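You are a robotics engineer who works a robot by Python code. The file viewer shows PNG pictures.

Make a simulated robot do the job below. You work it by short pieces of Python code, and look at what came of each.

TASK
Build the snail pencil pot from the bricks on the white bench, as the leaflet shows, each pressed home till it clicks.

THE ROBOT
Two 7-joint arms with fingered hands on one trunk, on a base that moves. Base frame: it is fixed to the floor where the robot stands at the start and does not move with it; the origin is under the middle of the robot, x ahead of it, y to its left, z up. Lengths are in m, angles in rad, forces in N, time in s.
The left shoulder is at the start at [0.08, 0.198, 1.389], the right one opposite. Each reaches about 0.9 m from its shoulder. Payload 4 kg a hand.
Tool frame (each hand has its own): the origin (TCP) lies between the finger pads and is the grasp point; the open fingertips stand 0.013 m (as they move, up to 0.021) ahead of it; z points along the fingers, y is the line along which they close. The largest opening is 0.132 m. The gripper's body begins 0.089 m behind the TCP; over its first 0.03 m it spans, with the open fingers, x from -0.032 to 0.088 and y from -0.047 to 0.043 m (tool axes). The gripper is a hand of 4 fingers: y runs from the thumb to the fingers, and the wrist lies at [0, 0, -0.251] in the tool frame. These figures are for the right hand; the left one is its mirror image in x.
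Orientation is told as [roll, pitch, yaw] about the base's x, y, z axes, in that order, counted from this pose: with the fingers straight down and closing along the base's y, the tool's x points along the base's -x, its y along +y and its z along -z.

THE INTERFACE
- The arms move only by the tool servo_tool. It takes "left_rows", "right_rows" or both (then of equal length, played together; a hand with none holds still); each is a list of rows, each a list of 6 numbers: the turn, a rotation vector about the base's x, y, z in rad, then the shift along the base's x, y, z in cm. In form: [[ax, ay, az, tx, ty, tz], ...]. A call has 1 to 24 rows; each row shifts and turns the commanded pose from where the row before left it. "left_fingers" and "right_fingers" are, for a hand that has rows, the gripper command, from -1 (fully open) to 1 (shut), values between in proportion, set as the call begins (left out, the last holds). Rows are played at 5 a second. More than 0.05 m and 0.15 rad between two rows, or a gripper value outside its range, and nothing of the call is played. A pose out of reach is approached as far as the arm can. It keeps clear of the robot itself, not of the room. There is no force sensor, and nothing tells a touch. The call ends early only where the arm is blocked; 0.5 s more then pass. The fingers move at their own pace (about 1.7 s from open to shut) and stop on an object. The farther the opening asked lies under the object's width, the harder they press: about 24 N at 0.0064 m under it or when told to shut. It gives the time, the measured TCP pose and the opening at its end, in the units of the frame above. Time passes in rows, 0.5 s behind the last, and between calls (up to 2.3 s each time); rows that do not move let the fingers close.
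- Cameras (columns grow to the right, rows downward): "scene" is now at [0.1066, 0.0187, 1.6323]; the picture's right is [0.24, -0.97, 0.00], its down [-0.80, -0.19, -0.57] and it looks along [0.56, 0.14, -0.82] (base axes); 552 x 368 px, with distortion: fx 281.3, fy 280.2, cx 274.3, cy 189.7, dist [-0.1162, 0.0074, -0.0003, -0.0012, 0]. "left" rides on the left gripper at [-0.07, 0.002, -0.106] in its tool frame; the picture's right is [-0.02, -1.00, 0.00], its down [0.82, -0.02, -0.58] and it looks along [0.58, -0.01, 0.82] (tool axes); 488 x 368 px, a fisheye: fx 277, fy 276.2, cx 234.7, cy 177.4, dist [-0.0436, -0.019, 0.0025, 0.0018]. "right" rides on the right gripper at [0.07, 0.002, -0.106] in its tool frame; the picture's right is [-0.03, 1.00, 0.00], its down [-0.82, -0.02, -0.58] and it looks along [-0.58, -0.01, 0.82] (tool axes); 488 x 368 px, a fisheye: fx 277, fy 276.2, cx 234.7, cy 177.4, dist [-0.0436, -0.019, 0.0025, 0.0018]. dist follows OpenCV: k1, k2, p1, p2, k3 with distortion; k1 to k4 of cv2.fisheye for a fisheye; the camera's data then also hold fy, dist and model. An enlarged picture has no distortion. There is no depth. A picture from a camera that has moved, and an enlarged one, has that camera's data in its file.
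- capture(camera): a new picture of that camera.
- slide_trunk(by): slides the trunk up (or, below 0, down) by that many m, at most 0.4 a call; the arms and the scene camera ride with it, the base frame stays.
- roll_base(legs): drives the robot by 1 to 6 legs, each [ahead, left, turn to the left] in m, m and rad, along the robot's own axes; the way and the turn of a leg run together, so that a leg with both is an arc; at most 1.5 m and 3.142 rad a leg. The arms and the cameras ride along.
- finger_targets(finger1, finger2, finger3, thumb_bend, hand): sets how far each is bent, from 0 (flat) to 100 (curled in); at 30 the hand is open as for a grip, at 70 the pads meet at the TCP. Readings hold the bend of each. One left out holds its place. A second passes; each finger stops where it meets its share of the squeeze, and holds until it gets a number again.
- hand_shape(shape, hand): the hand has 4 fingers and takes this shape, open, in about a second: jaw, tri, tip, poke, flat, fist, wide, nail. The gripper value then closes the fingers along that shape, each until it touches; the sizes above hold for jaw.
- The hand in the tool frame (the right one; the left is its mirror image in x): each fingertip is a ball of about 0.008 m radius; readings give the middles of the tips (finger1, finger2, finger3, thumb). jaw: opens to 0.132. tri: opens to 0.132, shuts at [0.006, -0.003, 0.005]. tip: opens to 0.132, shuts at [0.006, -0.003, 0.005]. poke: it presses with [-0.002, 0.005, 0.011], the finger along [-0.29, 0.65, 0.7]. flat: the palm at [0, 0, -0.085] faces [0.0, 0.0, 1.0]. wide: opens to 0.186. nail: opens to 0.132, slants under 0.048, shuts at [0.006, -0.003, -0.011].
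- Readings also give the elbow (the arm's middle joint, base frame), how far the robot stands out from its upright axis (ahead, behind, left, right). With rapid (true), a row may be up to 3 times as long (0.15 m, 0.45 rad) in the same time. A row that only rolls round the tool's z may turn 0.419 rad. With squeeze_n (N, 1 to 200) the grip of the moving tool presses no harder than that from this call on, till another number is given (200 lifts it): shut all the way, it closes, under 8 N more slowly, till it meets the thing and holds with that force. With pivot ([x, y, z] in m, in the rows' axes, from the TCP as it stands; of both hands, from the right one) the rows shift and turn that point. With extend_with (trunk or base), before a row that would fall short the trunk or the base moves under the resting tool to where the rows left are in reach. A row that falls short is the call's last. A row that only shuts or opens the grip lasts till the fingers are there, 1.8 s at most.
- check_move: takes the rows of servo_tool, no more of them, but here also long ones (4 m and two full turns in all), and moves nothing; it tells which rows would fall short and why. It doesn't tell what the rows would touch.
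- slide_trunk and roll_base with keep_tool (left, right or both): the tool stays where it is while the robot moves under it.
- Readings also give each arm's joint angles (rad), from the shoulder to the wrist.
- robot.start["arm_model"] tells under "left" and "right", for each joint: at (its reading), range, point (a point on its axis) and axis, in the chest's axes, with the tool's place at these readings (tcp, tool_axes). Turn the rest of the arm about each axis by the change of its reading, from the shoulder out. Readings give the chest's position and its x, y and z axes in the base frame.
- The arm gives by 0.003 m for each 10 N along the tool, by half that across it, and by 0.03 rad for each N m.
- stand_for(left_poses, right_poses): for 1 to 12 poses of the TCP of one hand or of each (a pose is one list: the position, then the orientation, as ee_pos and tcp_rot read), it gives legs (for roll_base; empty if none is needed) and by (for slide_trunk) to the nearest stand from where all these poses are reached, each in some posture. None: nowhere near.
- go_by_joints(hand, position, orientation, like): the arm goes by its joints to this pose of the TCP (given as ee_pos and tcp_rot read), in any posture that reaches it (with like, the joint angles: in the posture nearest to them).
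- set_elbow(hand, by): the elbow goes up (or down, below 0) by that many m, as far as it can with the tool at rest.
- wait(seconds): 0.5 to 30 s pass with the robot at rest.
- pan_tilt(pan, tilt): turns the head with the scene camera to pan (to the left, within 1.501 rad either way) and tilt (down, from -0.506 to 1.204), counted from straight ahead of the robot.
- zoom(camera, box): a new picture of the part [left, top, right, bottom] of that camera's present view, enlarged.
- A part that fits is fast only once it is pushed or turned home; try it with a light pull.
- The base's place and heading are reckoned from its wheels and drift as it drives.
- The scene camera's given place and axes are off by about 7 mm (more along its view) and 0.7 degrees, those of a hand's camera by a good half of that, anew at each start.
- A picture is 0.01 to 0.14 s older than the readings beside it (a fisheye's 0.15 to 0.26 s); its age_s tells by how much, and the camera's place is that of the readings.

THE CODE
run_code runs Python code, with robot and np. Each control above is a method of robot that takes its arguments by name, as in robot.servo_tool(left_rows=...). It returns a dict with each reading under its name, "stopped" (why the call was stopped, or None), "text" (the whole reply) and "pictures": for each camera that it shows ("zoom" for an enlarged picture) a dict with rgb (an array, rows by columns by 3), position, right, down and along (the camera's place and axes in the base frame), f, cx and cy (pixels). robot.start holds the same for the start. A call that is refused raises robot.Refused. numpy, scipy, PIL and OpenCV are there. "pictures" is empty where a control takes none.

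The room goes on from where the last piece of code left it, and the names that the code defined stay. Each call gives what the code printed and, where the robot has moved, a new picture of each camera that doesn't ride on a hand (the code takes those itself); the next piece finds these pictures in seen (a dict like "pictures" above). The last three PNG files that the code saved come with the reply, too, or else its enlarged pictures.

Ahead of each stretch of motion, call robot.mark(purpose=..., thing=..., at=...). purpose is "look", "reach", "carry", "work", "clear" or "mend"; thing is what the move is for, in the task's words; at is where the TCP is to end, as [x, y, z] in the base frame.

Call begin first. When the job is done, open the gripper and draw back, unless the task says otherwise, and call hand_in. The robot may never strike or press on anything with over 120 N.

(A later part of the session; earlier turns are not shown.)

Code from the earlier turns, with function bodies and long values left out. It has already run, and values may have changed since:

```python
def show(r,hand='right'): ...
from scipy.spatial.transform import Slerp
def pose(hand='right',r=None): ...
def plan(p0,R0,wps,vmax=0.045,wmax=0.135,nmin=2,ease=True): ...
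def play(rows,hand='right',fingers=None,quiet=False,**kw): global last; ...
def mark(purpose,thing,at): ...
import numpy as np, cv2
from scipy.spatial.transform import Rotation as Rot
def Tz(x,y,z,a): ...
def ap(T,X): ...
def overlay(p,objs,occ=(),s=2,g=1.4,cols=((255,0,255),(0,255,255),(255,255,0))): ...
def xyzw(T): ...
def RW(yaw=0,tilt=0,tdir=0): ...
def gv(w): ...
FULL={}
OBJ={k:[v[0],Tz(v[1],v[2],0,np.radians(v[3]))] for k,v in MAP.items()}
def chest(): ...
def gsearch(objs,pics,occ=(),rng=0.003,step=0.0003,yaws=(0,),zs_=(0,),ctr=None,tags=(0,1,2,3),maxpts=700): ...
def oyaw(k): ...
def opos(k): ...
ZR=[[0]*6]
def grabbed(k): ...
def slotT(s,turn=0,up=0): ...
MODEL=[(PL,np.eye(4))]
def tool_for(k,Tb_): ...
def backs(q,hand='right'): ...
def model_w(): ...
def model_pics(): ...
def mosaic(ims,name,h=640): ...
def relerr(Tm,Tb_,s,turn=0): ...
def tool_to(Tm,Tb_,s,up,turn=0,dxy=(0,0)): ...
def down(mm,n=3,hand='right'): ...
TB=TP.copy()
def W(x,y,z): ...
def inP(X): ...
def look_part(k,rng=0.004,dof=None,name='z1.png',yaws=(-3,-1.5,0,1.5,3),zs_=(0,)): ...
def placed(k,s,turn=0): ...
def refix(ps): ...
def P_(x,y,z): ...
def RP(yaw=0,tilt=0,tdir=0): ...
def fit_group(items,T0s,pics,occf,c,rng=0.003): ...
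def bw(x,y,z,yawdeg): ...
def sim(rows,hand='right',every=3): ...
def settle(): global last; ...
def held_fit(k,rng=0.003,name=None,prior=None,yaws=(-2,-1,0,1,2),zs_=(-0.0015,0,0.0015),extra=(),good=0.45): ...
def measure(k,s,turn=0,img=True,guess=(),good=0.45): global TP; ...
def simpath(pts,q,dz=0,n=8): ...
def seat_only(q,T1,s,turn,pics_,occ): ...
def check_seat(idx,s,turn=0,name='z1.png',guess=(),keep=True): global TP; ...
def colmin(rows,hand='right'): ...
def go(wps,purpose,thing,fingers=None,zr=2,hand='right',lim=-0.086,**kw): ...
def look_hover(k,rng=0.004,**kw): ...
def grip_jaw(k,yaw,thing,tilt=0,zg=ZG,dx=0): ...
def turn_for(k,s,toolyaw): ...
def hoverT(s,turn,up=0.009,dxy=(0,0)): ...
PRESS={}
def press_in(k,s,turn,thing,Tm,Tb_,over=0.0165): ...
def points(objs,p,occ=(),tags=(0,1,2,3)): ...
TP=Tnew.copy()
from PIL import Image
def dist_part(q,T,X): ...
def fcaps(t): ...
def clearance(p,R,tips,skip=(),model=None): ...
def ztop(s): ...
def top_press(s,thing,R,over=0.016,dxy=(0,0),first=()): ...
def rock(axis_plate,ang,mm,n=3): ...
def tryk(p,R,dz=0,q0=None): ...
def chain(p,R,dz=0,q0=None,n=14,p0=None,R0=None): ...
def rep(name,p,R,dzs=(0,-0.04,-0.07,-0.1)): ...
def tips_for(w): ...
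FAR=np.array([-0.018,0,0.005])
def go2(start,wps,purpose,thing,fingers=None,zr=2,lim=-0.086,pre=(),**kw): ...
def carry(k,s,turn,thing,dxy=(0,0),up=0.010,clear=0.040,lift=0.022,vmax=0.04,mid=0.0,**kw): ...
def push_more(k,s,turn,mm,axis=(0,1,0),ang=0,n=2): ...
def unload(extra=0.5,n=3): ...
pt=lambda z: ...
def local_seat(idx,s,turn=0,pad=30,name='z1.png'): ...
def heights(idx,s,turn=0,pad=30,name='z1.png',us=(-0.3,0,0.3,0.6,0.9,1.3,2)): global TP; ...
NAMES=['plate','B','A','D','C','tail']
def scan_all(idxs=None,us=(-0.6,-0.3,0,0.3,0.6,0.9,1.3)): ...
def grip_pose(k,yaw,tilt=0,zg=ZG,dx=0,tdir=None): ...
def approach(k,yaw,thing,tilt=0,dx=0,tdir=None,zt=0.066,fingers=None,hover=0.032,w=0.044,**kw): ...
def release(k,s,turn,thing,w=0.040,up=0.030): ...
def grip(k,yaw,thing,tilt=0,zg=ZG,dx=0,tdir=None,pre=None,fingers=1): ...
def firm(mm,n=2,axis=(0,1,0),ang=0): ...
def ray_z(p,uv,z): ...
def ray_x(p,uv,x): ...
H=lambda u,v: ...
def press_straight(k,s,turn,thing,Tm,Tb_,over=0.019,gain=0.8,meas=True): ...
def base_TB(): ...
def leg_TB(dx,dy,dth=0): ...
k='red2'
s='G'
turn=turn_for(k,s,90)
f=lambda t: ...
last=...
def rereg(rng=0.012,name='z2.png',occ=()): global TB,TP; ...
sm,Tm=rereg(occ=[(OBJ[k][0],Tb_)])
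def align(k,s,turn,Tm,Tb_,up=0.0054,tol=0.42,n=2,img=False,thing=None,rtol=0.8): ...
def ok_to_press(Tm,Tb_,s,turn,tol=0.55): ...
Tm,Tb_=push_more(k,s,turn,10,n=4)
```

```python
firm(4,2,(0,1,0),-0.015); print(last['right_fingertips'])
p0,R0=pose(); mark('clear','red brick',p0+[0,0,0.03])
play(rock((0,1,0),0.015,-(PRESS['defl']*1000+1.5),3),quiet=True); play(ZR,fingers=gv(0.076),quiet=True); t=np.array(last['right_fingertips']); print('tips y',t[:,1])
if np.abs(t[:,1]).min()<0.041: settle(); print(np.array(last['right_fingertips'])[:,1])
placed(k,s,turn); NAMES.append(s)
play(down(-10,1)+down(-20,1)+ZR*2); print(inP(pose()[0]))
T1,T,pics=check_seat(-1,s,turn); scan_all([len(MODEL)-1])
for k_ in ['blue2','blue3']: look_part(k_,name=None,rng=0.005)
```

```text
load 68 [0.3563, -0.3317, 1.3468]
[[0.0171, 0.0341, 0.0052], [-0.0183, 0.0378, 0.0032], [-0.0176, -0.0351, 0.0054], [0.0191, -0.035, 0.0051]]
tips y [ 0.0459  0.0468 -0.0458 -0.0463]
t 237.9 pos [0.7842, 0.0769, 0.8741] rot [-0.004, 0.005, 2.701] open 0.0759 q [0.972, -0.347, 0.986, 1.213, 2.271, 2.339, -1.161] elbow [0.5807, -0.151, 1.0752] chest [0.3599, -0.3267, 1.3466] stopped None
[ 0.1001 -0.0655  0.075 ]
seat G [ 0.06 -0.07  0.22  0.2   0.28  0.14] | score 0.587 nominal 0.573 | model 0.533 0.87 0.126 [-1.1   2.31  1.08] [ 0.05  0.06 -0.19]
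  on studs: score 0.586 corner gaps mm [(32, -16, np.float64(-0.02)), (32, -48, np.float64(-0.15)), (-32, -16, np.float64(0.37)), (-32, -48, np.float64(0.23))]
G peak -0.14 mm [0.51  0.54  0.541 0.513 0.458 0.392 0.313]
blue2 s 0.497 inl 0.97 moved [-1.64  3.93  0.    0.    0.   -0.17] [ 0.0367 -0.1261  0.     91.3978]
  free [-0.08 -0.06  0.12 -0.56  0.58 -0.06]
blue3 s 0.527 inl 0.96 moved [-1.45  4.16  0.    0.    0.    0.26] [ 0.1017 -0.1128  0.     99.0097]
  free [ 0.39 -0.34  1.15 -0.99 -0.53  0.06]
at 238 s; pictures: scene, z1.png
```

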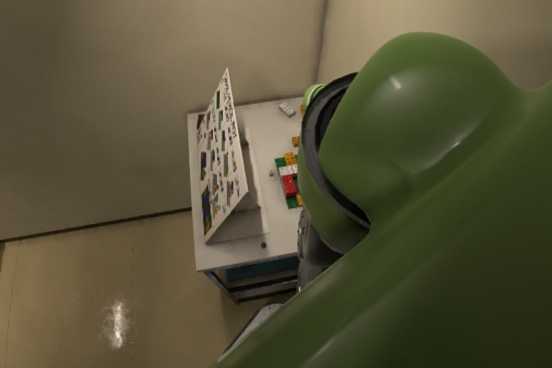

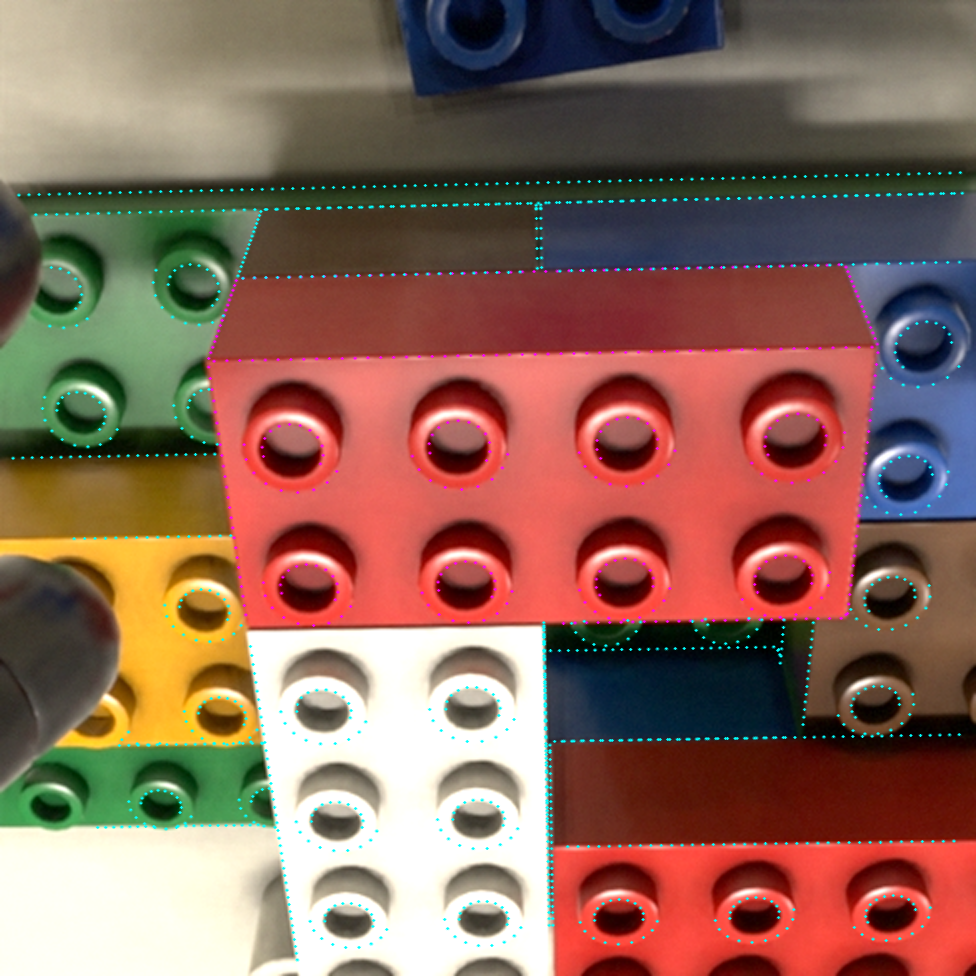

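```python
k='white2'; OBJ[k][1][2,3]=0; OBJ[k][1][:2,3]+=[0.002,0.002]
sh=np.array(inP(chest()[0]+chest()[1]@np.array([0.078,-0.198,0]))[:2]); print(sh)
def pinch_pose(k,yaw,off,tilt=0,tdir=0,h=0.0162,pair=FAR):
    o=opos(k); R=RW(yaw,tilt,tdir); return W(o[0]+off*np.cos(yaw),o[1]+off*np.sin(yaw),o[2]+h)-R@pair,R
o=opos(k); yw=oyaw(k); bear=np.arctan2(o[1]-sh[1],o[0]-sh[0])
for dz in (-0.14,-0.17,-0.2):
    for tl in (5,6,7):
        pg,Rg=pinch_pose(k,yw,-0.0125,np.radians(tl),bear); q_,e1,e2=chain(pg,Rg,dz); q2,e3,e4=chain(pg+[0,0,0.035],Rg,dz); print(dz,tl,q_.round(2),round(e1,4),round(e3,4))
print(clearance(pg,Rg,[[0.018,0.103,-0.013],[-0.018,0.03,0.005],[-0.018,-0.03,0.005],[0.018,-0.103,-0.013]],skip=(k,)))
```

```text
[-0.2626  0.0346]
-0.14 5 [0.86 1.16 0.   0.42 2.58 1.79 0.33] 0.0 0.0
-0.14 6 [0.86 1.08 0.07 0.46 2.57 1.82 0.32] 0.0 0.0
-0.14 7 [0.86 1.03 0.11 0.5  2.57 1.84 0.31] 0.0 0.0
-0.17 5 [0.86 1.11 0.09 0.47 2.52 1.93 0.27] 0.0 0.0
-0.17 6 [0.86 1.06 0.14 0.51 2.51 1.94 0.26] 0.0 0.0
-0.17 7 [0.86 1.01 0.18 0.54 2.51 1.95 0.26] 0.0 0.0
-0.2 5 [0.86 1.1  0.14 0.5  2.46 2.04 0.21] 0.0 0.0
-0.2 6 [0.86 1.05 0.19 0.53 2.46 2.05 0.2 ] 0.0 0.0
-0.2 7 [0.86 1.01 0.22 0.56 2.45 2.06 0.2 ] 0.0 0.0
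[('f1', 'o22', np.float64(61.2)), ('f2', 'orange2', np.float64(66.1)), ('f3', 'orange2', np.float64(12.2)), ('th', 'orange2', np.float64(18.0))]
at 238 s; pictures: none, as the robot has not moved
```

```python
TILT=np.radians(5); DZ=0.14
pg,Rg=pinch_pose(k,yw,-0.0125,TILT,bear); ph=pg+[0,0,0.036+DZ]; p0,R0=pose()
if go([(p0*0.75+ph*0.25+[0,0,0.01],Slerp([0,1],Rot.from_matrix([R0,Rg]))(0.3).as_matrix()),(ph,Rg)],'reach','white brick',fingers=gv(0.046),zr=0):
    mark('reach','white brick',pg+[0,0,0.036]); last=robot.slide_trunk(by=-DZ); show(last); print(inP(pose()[0]),inP(pg))
    look_hover(k,rng=0.006); look_part('orange2',name=None,rng=0.006,zs_=(-.002,0,.002),dof='xyzw')
    Image.fromarray(FULL[('right',last['time'])]['rgb']).resize((976,736)).save('r.png')
```

```text
rows 9 col -0.038 ikerr 0.0000 every row is in reach
t 240.7 pos [0.9135, 0.3244, 0.9936] rot [-0.057, -0.064, 1.633] open 0.0451 q [0.864, 1.103, 0.103, 0.487, 2.499, 1.96, 0.244] elbow [0.7181, 0.0559, 1.2417] chest [0.3604, -0.3256, 1.3474] stopped None
t 243.0 pos [0.9128, 0.3234, 0.8554] rot [-0.057, -0.064, 1.633] open 0.0451 q [0.864, 1.11, 0.082, 0.504, 2.496, 1.967, 0.241] elbow [0.7193, 0.0562, 1.1062] chest [0.3621, -0.3263, 1.2071] stopped None
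[ 0.3781 -0.0716  0.0563] [ 0.3783 -0.0702  0.0199]
white2 s 0.517 inl 1.0 moved [ 3.52 -3.02  1.64  0.    0.   -3.55] [ 0.4041 -0.0597  0.0016 25.913 ]
  free [ 0.02 -0.21  0.09 -0.33 -0.08 -0.01]
orange2 s 0.542 inl 0.96 moved [ 0.82  0.92  1.84  0.    0.   -0.09] [ 0.3801 -0.1257  0.0018 -5.5112]
  free [-0.    0.11 -0.03  0.28  0.11  0.07]
at 243 s; pictures: scene, z1.png, r.png
```

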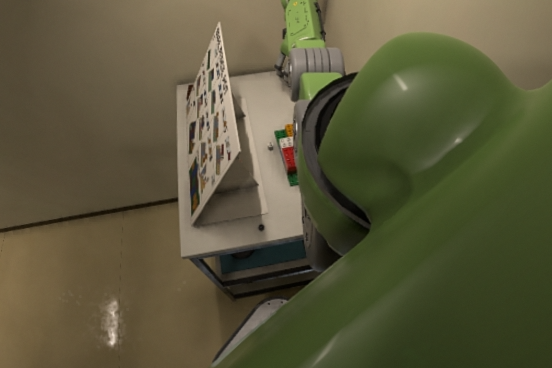

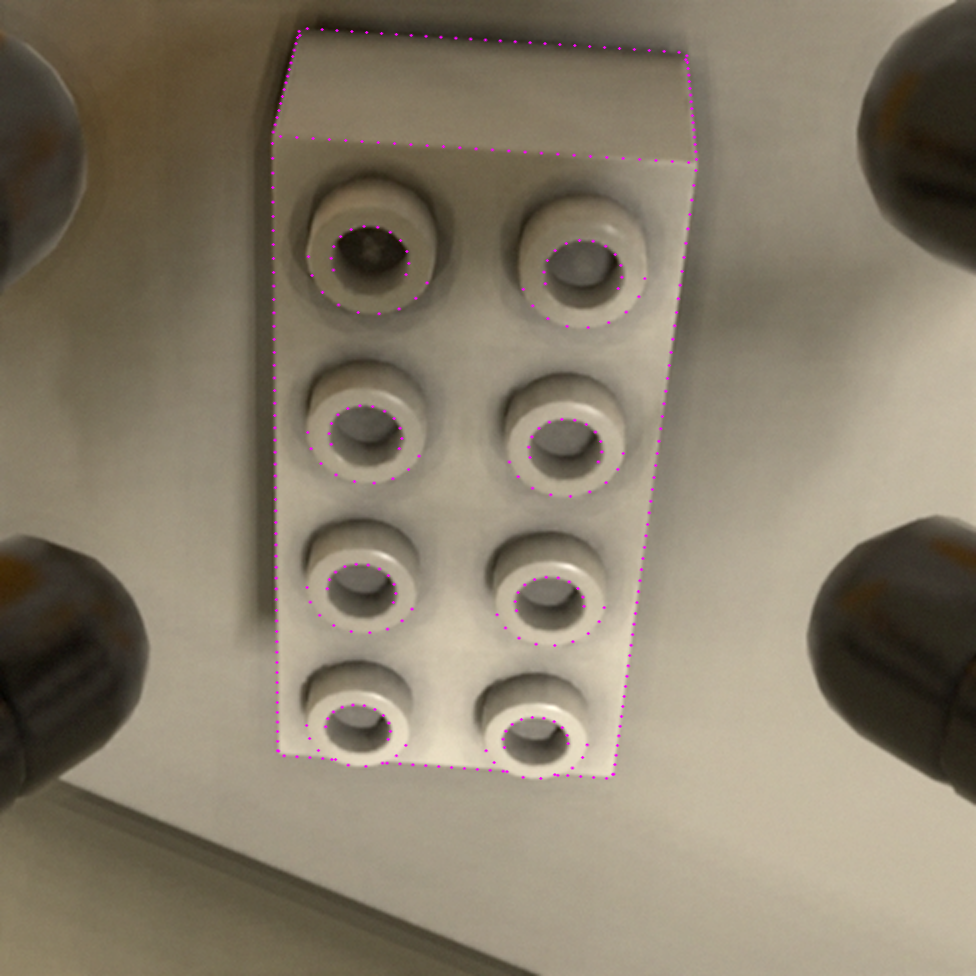

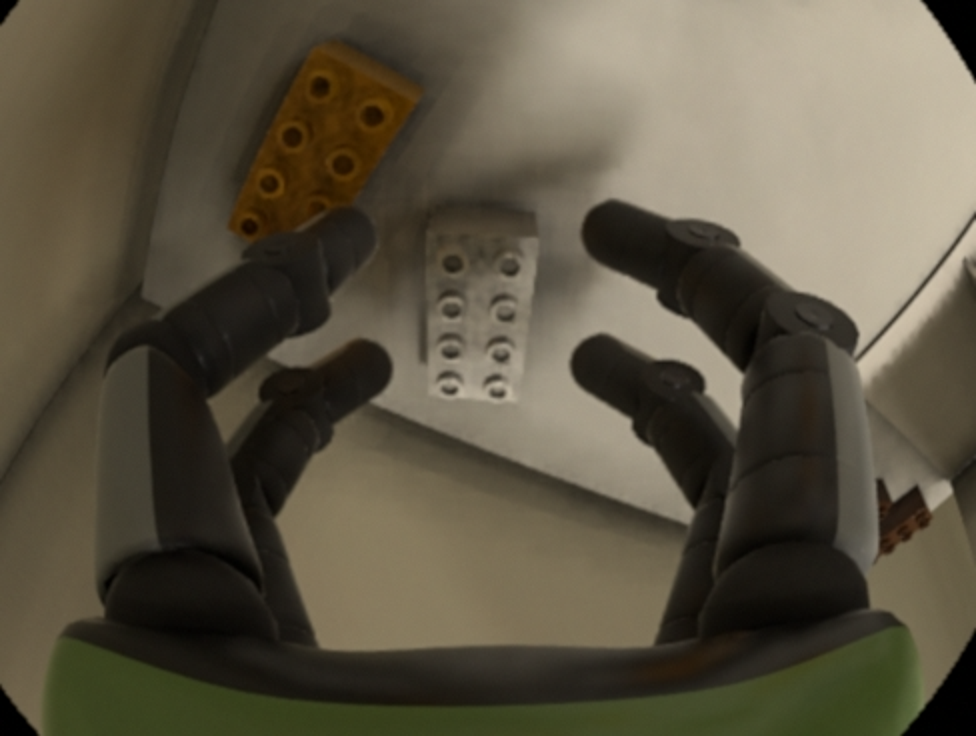

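```python
yw=oyaw(k); pg,Rg=pinch_pose(k,yw,-0.0125,TILT,bear,h=0.0165)
print(clearance(pg,Rg,[[0.018,0.095,-0.007],[-0.018,0.031,0.005],[-0.018,-0.031,0.005],[0.018,-0.095,-0.007]],skip=(k,)))
mark('reach','white brick',pg)
last=robot.finger_targets(finger1=0,thumb_bend=0,hand='right'); print(last['right_fingertips'],last['right_bend'])
if last['right_bend'][0]<42 and last['right_bend'][3]<42:
    if go([(pg+[0,0,0.026],Rg),(pg+[0,0,0.012],Rg),(pg,Rg)],'reach','white brick',zr=0,vmax=0.010):
        print(last['right_fingertips'])
        last=robot.finger_targets(finger2=65,finger3=65,hand='right'); settle(); print(last['right_fingertips'],last['right_bend'])
        grabbed(k); held_fit(k,name='z2.png')
        Image.fromarray(FULL[('right',last['time'])]['rgb']).resize((976,736)).save('r.png')
```

```text
[('f1', 'o22', np.float64(64.1)), ('f2', 'orange2', np.float64(64.2)), ('f3', 'orange2', np.float64(7.2)), ('th', 'orange2', np.float64(14.4))]
[[0.0185, 0.0821, -0.0021], [-0.0178, 0.031, 0.0058], [-0.0182, -0.0301, 0.0047], [0.0194, -0.0825, -0.0012]] [23.0, 56.0, 56.0, 36.0]
rows 5 col 0.086 ikerr 0.0000 every row is in reach
t 245.8 pos [0.9138, 0.3215, 0.8203] rot [-0.042, -0.074, 1.563] open 0.1901 q [0.871, 1.124, 0.002, 0.489, 2.564, 1.848, 0.363] elbow [0.7196, 0.0539, 1.0949] chest [0.3619, -0.3263, 1.2071] stopped None
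[[0.0184, 0.1039, -0.0116], [-0.0178, 0.031, 0.0058], [-0.0182, -0.0301, 0.0047], [0.0182, -0.1017, -0.0121]]
[[0.0184, 0.1039, -0.0116], [-0.0178, 0.0222, 0.0071], [-0.018, -0.0213, 0.0073], [0.019, -0.0992, -0.0106]] [0.0, 61.0, 61.0, 23.0]
held white2 s 0.513 inl 0.99 rms 0.071 | in tool mm [-30.1    1.04  23.35] tilt 0.02
at 247 s; pictures: scene, z2.png, r.png
```

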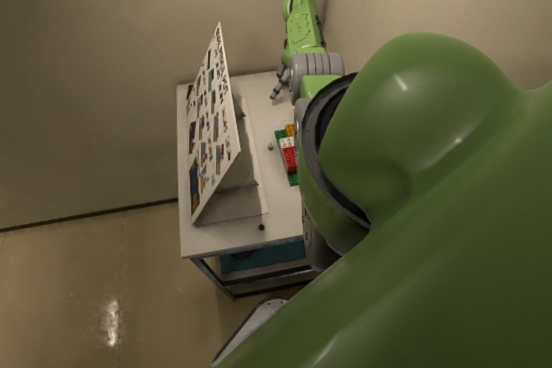

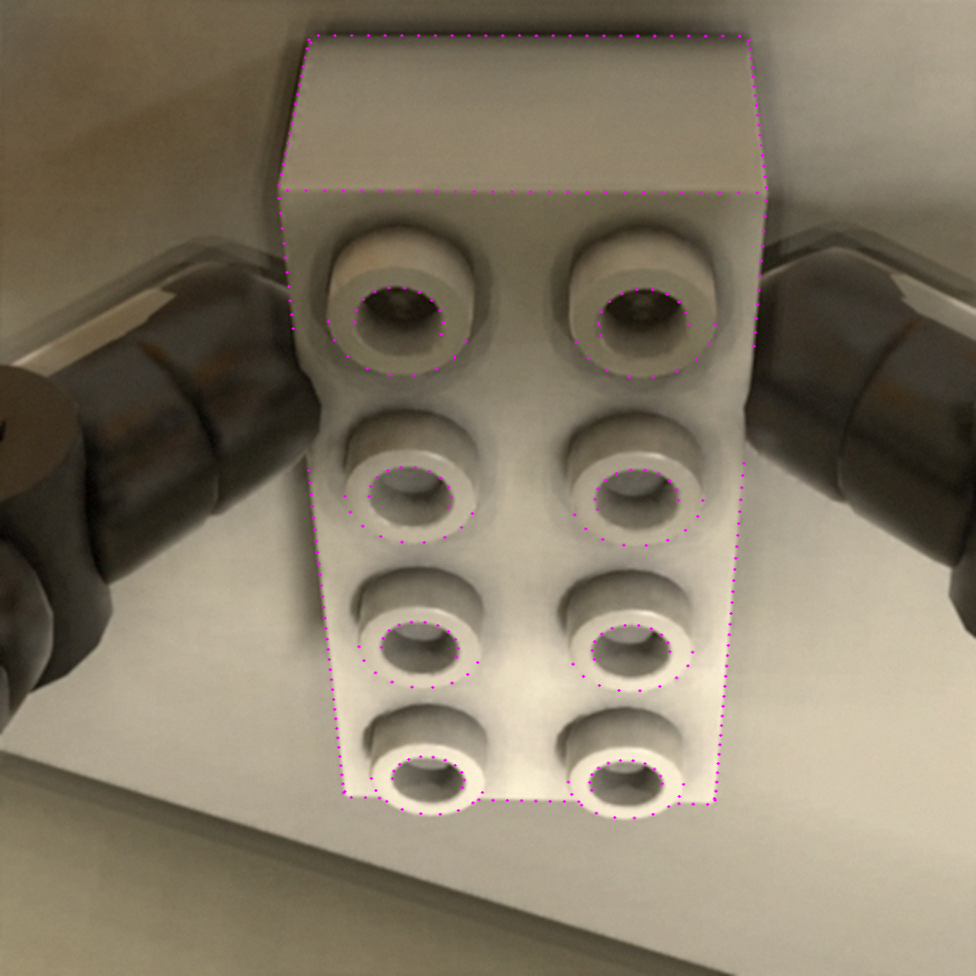

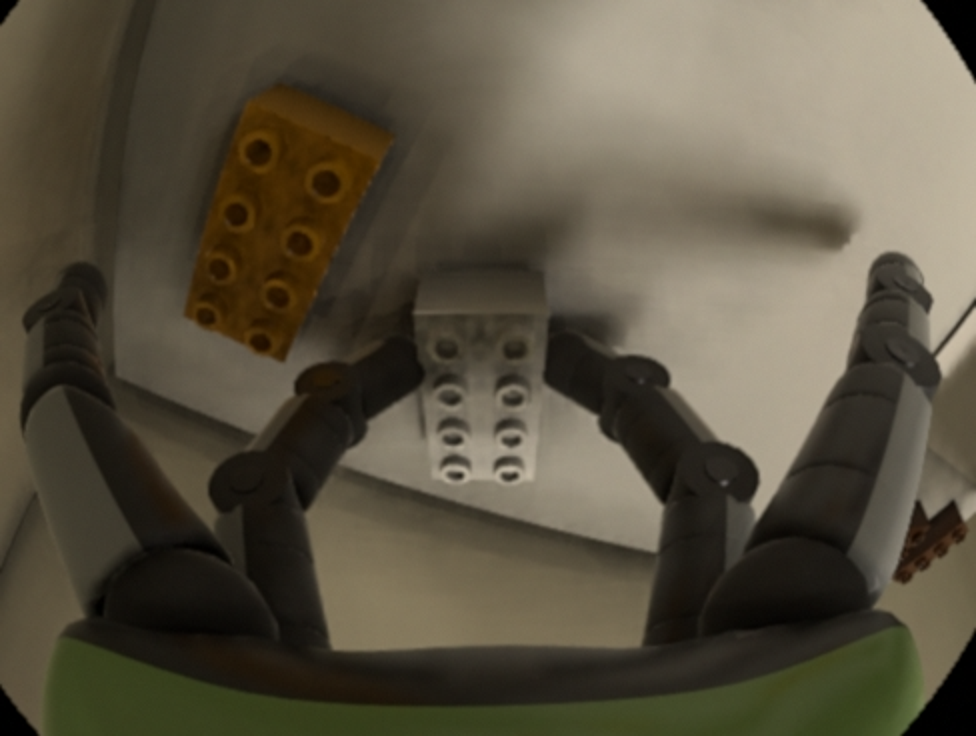

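```python
s='H'; turn=turn_for(k,s,-90); print(turn)
pt_,Rt_=tool_for(k,TP@slotT(s,turn)); print(clearance(pt_,Rt_,last['right_fingertips'],skip=(k,)))
pu,Ru=tool_for(k,hoverT(s,turn,0.034,(-0.006,-0.006))); ph,Rh=tool_for(k,hoverT(s,turn,0.027,(-0.004,-0.004)))
q_,e1,e2=chain(pu,Ru,0.19); print(q_.round(2),e1,backs(q_)[2])
mark('carry','white brick',ph); last=robot.slide_trunk(by=0.19); show(last)
p0,R0=pose(); Rs=Slerp([0,1],Rot.from_matrix([R0,Rh])); f=lambda t:Rs(t).as_matrix()
def at(t,z): p=p0*(1-t)+pu*t; p[2]=z; return p
wps=[(at(0.3,p0[2]-0.035),f(0.28)),(at(0.85,pu[2]+0.015),f(0.88)),(pu,Ru),(ph,Rh)]
if go(wps,'carry','white brick'):
    Tm,Tb_,pics=measure(k,s,turn)
```

```text
180
[('f1', 'M7', np.float64(9.3)), ('f2', 'M9', np.float64(5.1)), ('f3', 'M5', np.float64(4.1)), ('th', 'M5', np.float64(50.8))]
[ 0.76 -0.2   0.28  1.81  2.08  2.49  2.05] 1.200743303593952e-06 -0.03427611116319485
t 250.1 pos [0.9136, 0.322, 1.0092] rot [-0.042, -0.074, 1.563] open 0.1877 q [0.871, 1.114, 0.037, 0.461, 2.567, 1.843, 0.365] elbow [0.7216, 0.0527, 1.285] chest [0.3621, -0.3252, 1.3956] stopped None
rows 16 col -0.039 ikerr 0.0000 every row is in reach
t 254.4 pos [0.704, 0.0553, 0.8741] rot [-0.049, -0.078, -0.435] open 0.1877 q [0.763, -0.237, 0.365, 1.74, 2.107, 2.457, 2.075] elbow [0.5421, -0.1882, 1.0714] chest [0.3595, -0.328, 1.3952] stopped None
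held white2 s 0.552 inl 1.0 rms 0.07 | in tool mm [-29.88   0.76  23.95] tilt 1.71
model s 0.490 n 2141 inl 0.9 rms 0.128 moved [ 1.19 -1.43  0.43] [-0.34 -0.09  0.17]
off slot (plate axes) mm,deg [-6.67 -1.1  27.62  1.39  1.45 -0.33]
at 254 s; pictures: scene, z1.png, z2.png
```

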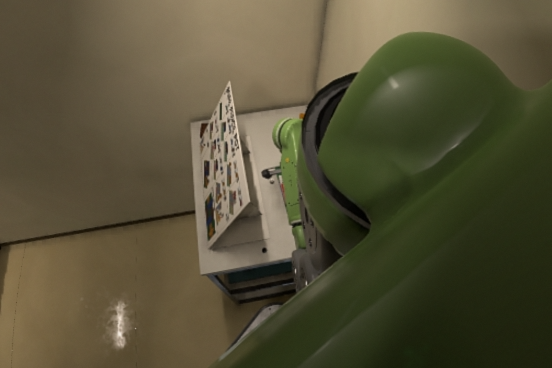

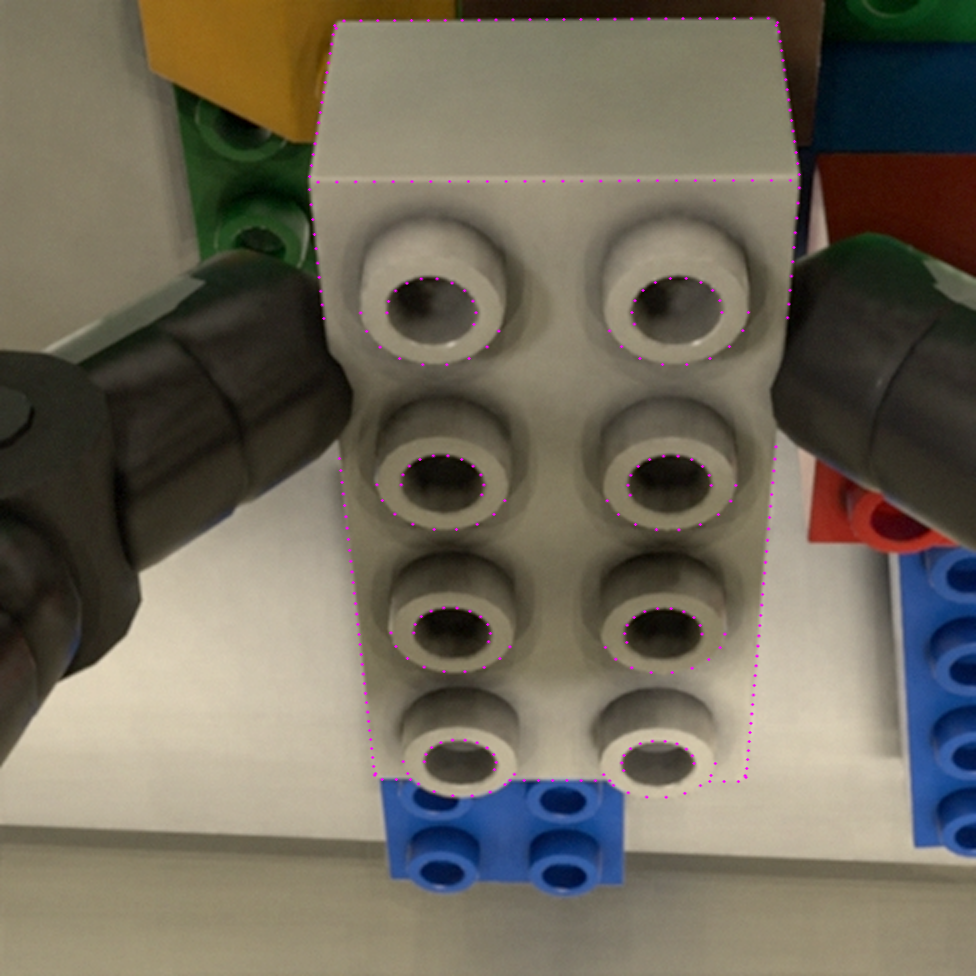

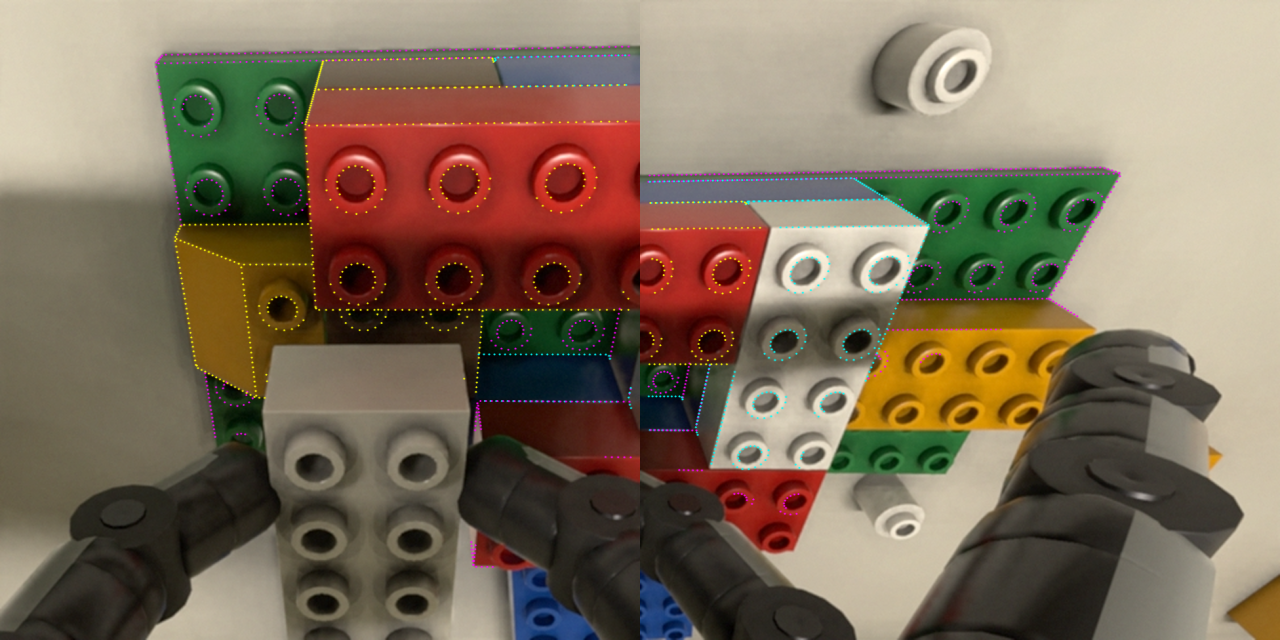

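```python
def lower_in(k,s,turn,thing,Tm,Tb_,dxy,up=0.0068,mid=0.021,img=True):
    t1=tool_to(Tm,Tb_,s,mid,turn,(dxy[0]*1.7,dxy[1]*1.7)); t2=tool_to(Tm,Tb_,s,up,turn,dxy)
    mark('carry',thing,t2[0]); play(plan(*pose(),[t1,t2],vmax=0.010)+ZR*2,quiet=True); return measure(k,s,turn,img=img)[:2]
Tm,Tb_=lower_in(k,s,turn,'white brick',Tm,Tb_,(-0.0016,-0.0015))
Tm,Tb_=align(k,s,turn,Tm,Tb_,n=2)
if ok_to_press(Tm,Tb_,s,turn): Tm,Tb_=press_straight(k,s,turn,'white brick',Tm,Tb_,over=0.008)
```

```text
held white2 s 0.564 inl 0.96 rms 0.106 | in tool mm [-29.65   0.69  23.7 ] tilt 0.97
model s 0.508 n 2292 inl 0.95 rms 0.117 moved [-0.26 -0.68 -0.22] [-0.23 -0.2   0.12]
off slot (plate axes) mm,deg [-0.83 -2.44  7.16 -0.74  0.23 -0.07]
held white2 s 0.607 inl 1.0 rms 0.095 | in tool mm [-29.54   0.51  23.7 ] tilt 0.56
model s 0.510 n 2063 inl 0.96 rms 0.116 moved [-0.54  0.42  1.64] [-0.13 -0.05 -0.06]
off slot (plate axes) mm,deg [ 0.42 -0.63  4.71 -0.41  0.19 -0.32]
held white2 s 0.609 inl 1.0 rms 0.089 | in tool mm [-29.55   0.7   23.66] tilt 0.88
model s 0.509 n 2053 inl 0.95 rms 0.11 moved [-0.45  0.    0.36] [-0.2  -0.14  0.03]
off slot (plate axes) mm,deg [ 0.2   0.67  5.28 -0.68  0.1  -0.05]
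at 257 s; pictures: scene, z1.png, z2.png
```

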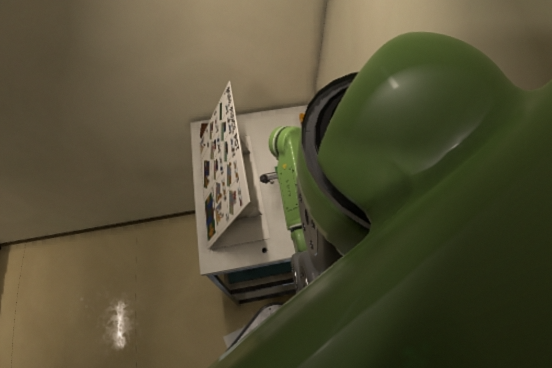

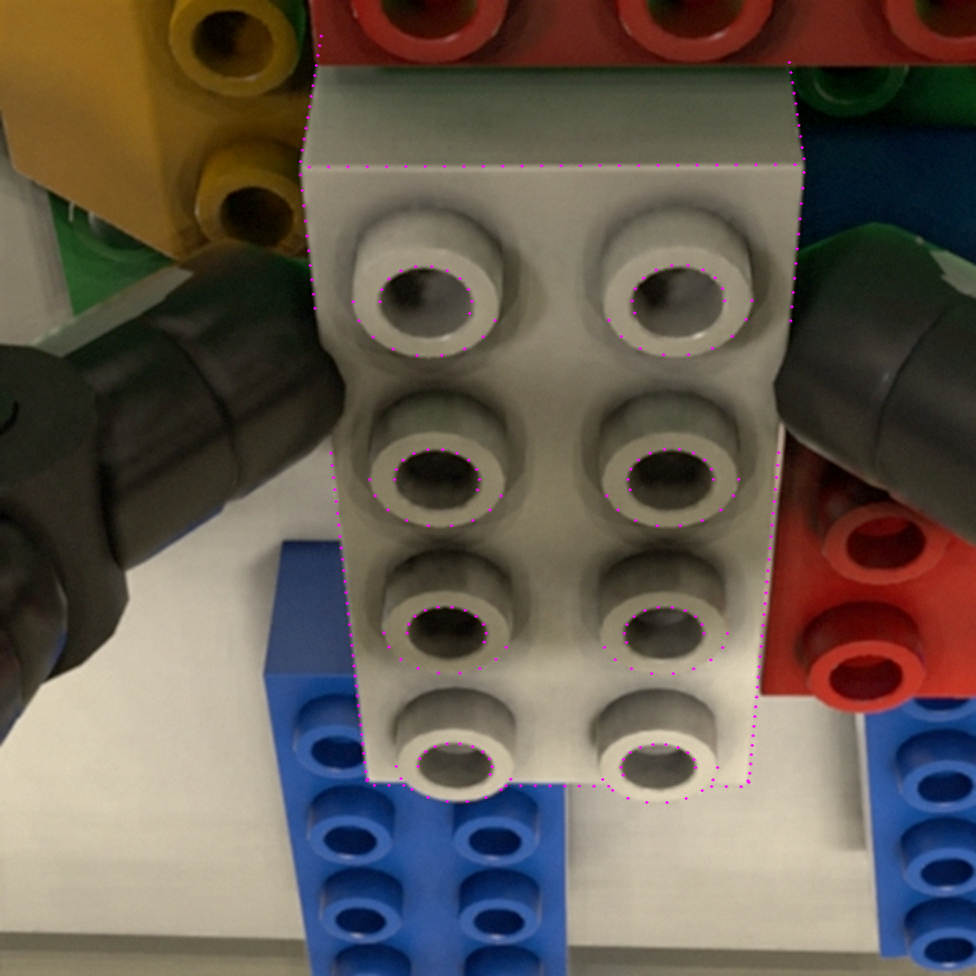

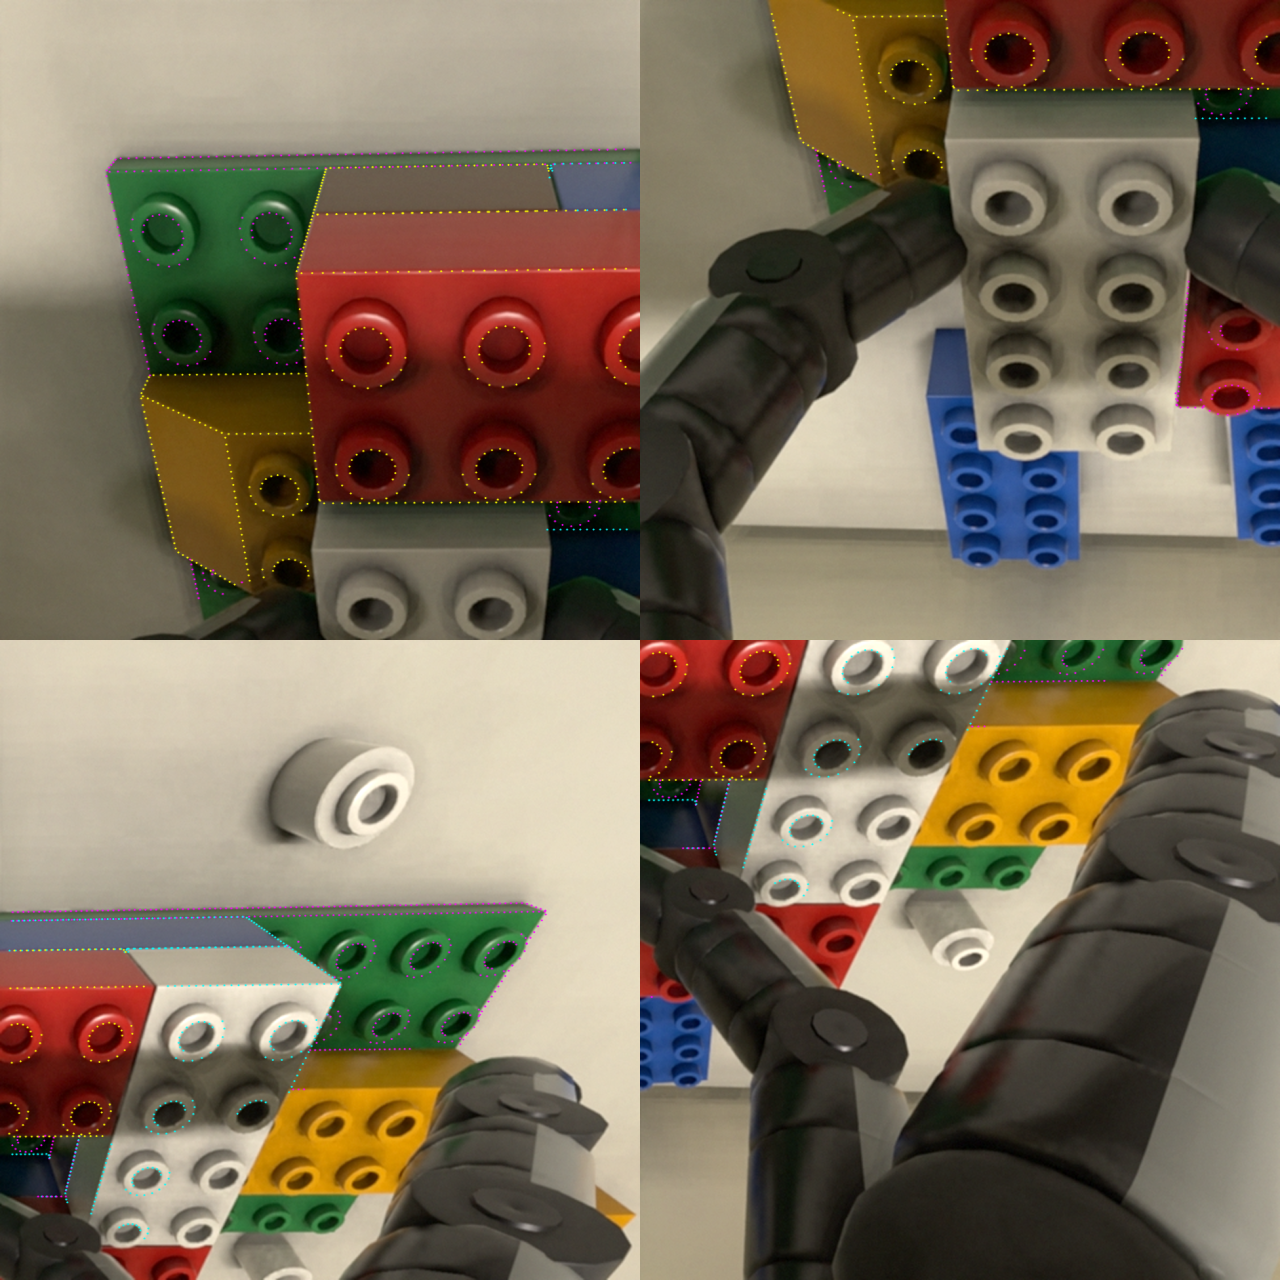

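```python
mark('work','white brick',pose()[0]-[0,0,0.005]); e=relerr(Tm,Tb_,s,turn); d=-0.85*(Tm[:3,:3]@np.array([e[0],e[1],0]))/10
play([[0,0,0,float(d[0]),float(d[1]),0]]+ZR,quiet=True)
Tm,Tb_=press_straight(k,s,turn,'white brick',Tm,Tb_,over=0.008,gain=0)
```

```text
t 259.8 pos [0.7055, 0.0598, 0.8429] rot [-0.02, -0.111, -0.435] open 0.1877 q [0.73, -0.199, 0.255, 1.719, 2.224, 2.241, 2.26] elbow [0.5379, -0.1933, 1.0677] chest [0.3581, -0.3282, 1.3951] stopped None
load about 20 N [[0.0184, 0.1039, -0.0116], [-0.0183, 0.0213, 0.0064], [-0.018, -0.0213, 0.0056], [0.019, -0.0992, -0.0106]]
held white2 s 0.326 inl 0.83 rms 0.128 | in tool mm [-34.84  -0.25  22.32] tilt 2.19
model s 0.502 n 1967 inl 0.94 rms 0.119 moved [-0.25 -0.81  1.34] [ 0.03 -0.16 -0.11]
off slot (plate axes) mm,deg [-0.75 -4.64 -1.08 -2.2  -0.08  0.23]
  on studs: score 0.609 corner gaps mm [(-64, 16, np.float64(3.01)), (-32, 16, np.float64(2.8)), (-64, -48, np.float64(4.2)), (-32, -48, np.float64(3.99))]
at 260 s; pictures: scene, z1.png, z2.png
```

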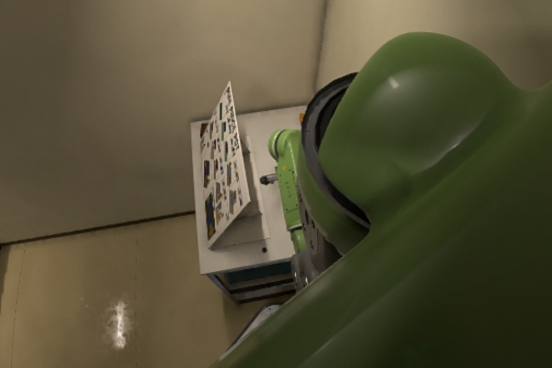

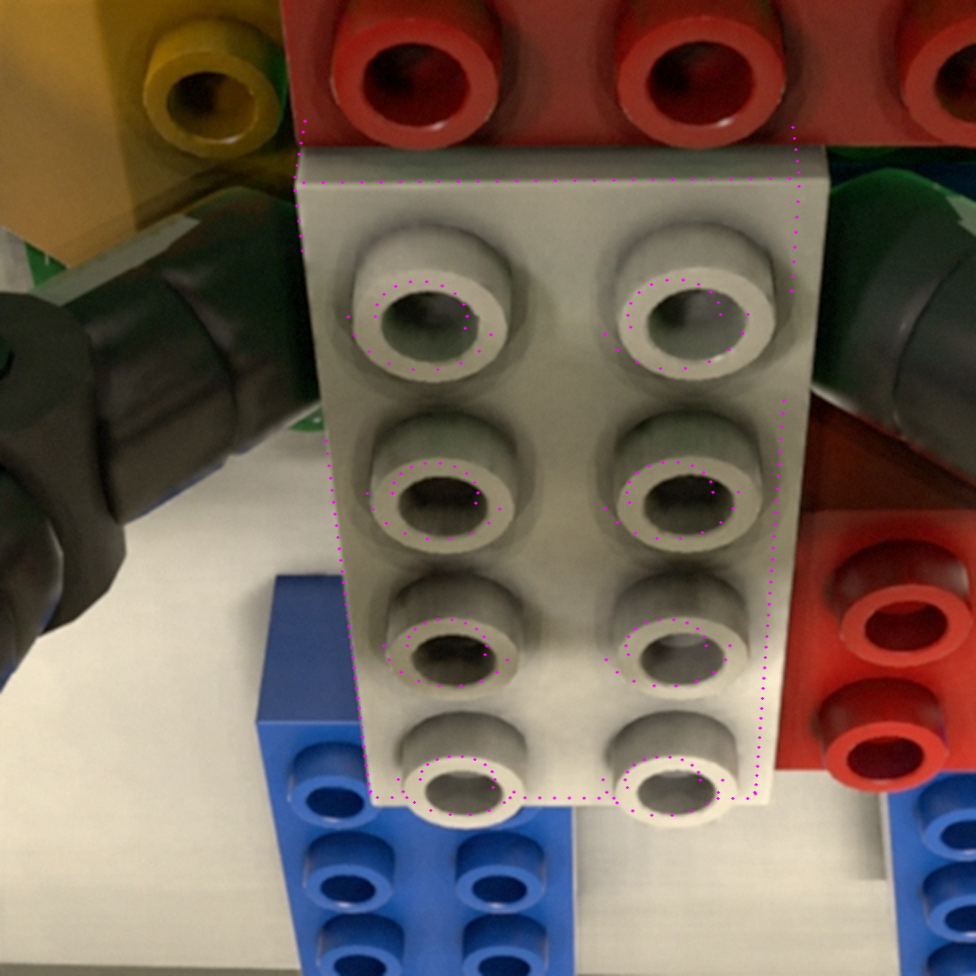

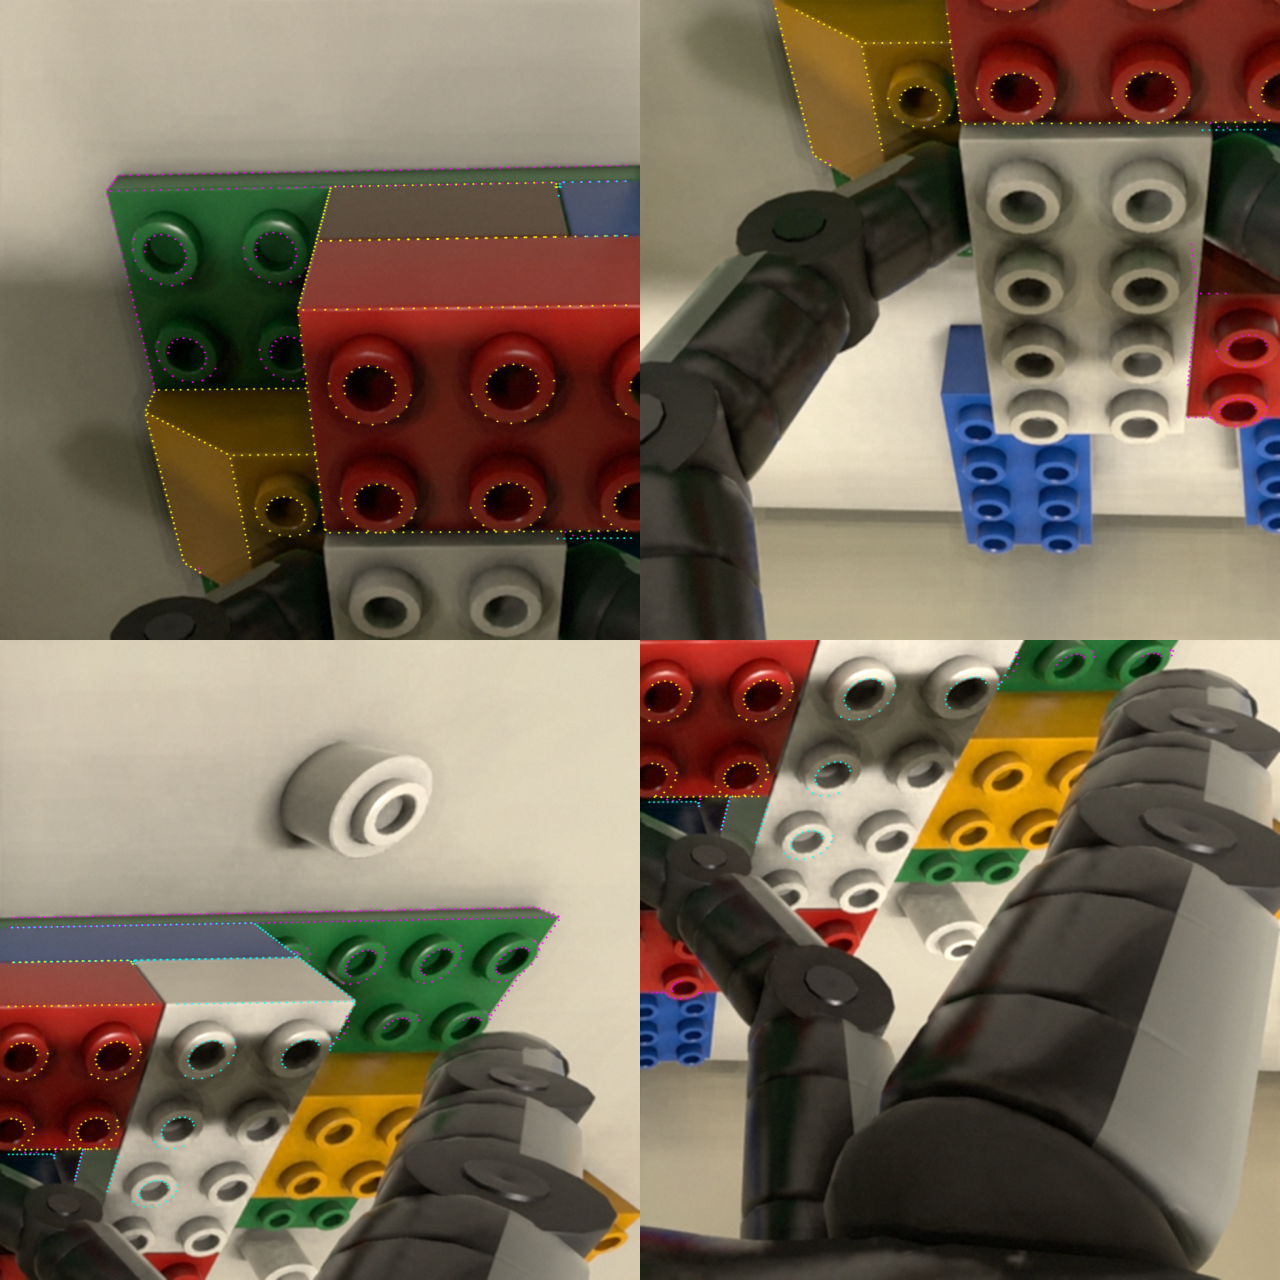

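```python
mark('clear','white brick',P_(-0.048,-0.016,0.072))
play(unload(0.5,2),quiet=True)
last=robot.finger_targets(finger2=59,finger3=59,hand='right'); print(last['right_fingertips'],last['right_bend'])
placed(k,s,turn); NAMES.append(s)
p0,R0=pose(); print(inP(p0)); R=RP(-np.pi/2)
play(down(-12,1)+down(-16,1),quiet=True); print(inP(pose()[0]))
p0,R0=pose()
if go([(P_(-0.048,-0.0165,0.076),R)],'reach','white brick',fingers=gv(0.002),zr=8,vmax=0.008):
    print(last['right_fingertips'],last['right_bend'])
    T1,T,pics=check_seat(-1,s,turn)
```

```text
[[0.0184, 0.1039, -0.0116], [-0.0175, 0.0254, 0.006], [-0.0184, -0.0271, 0.0062], [0.019, -0.0992, -0.0106]] [0.0, 59.0, 59.0, 23.0]
[ 0.0506 -0.0015  0.0452]
[ 0.0503 -0.0008  0.0739]
rows 6 col -0.038 ikerr 0.0000 every row is in reach
t 265.7 pos [0.7362, 0.0449, 0.8753] rot [0.0, -0.001, -0.431] open 0.0068 q [0.923, -0.223, 0.344, 1.752, 2.236, 2.391, 1.984] elbow [0.546, -0.1922, 1.0674] chest [0.3592, -0.3283, 1.395] stopped None
[[0.0178, 0.0335, 0.0053], [-0.0181, 0.0061, 0.0067], [-0.0176, -0.0071, 0.0059], [0.0193, -0.0101, 0.0055]] [55.0, 70.0, 70.0, 69.0]
seat H [ 0.02  0.09  3.95 -0.8   0.19  0.05] | score 0.679 nominal 0.314 | model 0.542 0.91 0.118 [-0.34  0.62  1.96] [-0.06 -0.18 -0.03]
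  on studs: score 0.679 corner gaps mm [(-64, 16, np.float64(3.46)), (-32, 16, np.float64(3.35)), (-64, -48, np.float64(4.57)), (-32, -48, np.float64(4.47))]
at 266 s; pictures: scene, z1.png
```

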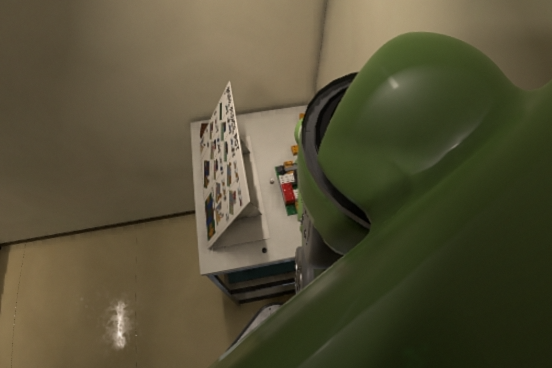

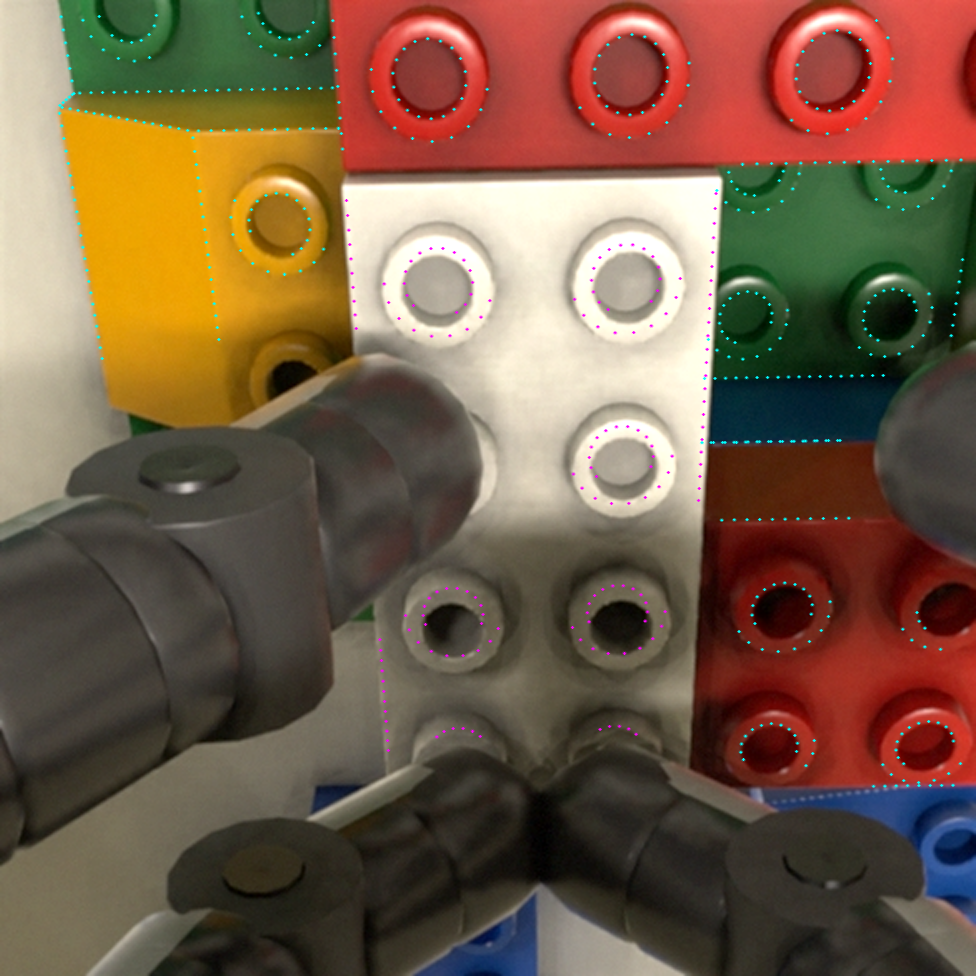

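```python
top_press('H','white brick',R,over=0.020,dxy=(0,-0.001),first=(0.0755,0.0745,0.072))
T1,T,pics=check_seat(-1,s,turn)
```

```text
t 268.6 pos [0.739, 0.0498, 0.8603] rot [0.021, -0.016, -0.439] open 0.0 q [0.916, -0.188, 0.284, 1.728, 2.313, 2.269, 2.082] elbow [0.5434, -0.1863, 1.0652] chest [0.3544, -0.3314, 1.395] stopped None
load about 66 N [[0.0182, 0.0097, 0.0045], [-0.018, 0.003, 0.0021], [-0.0184, -0.0063, 0.0038], [0.0196, -0.0013, 0.0039]] tcp over contact mm -0.5
seat H [ 0.29  0.31  1.07  1.11 -0.77  0.08] | score 0.585 nominal 0.416 | model 0.529 0.84 0.132 [ 0.58 -0.42  1.85] [-0.1  -0.23  0.07]
  on studs: score 0.566 corner gaps mm [(-64, 16, np.float64(1.35)), (-32, 16, np.float64(1.36)), (-64, -48, np.float64(0.83)), (-32, -48, np.float64(0.85))]
at 269 s; pictures: scene, z1.png
```

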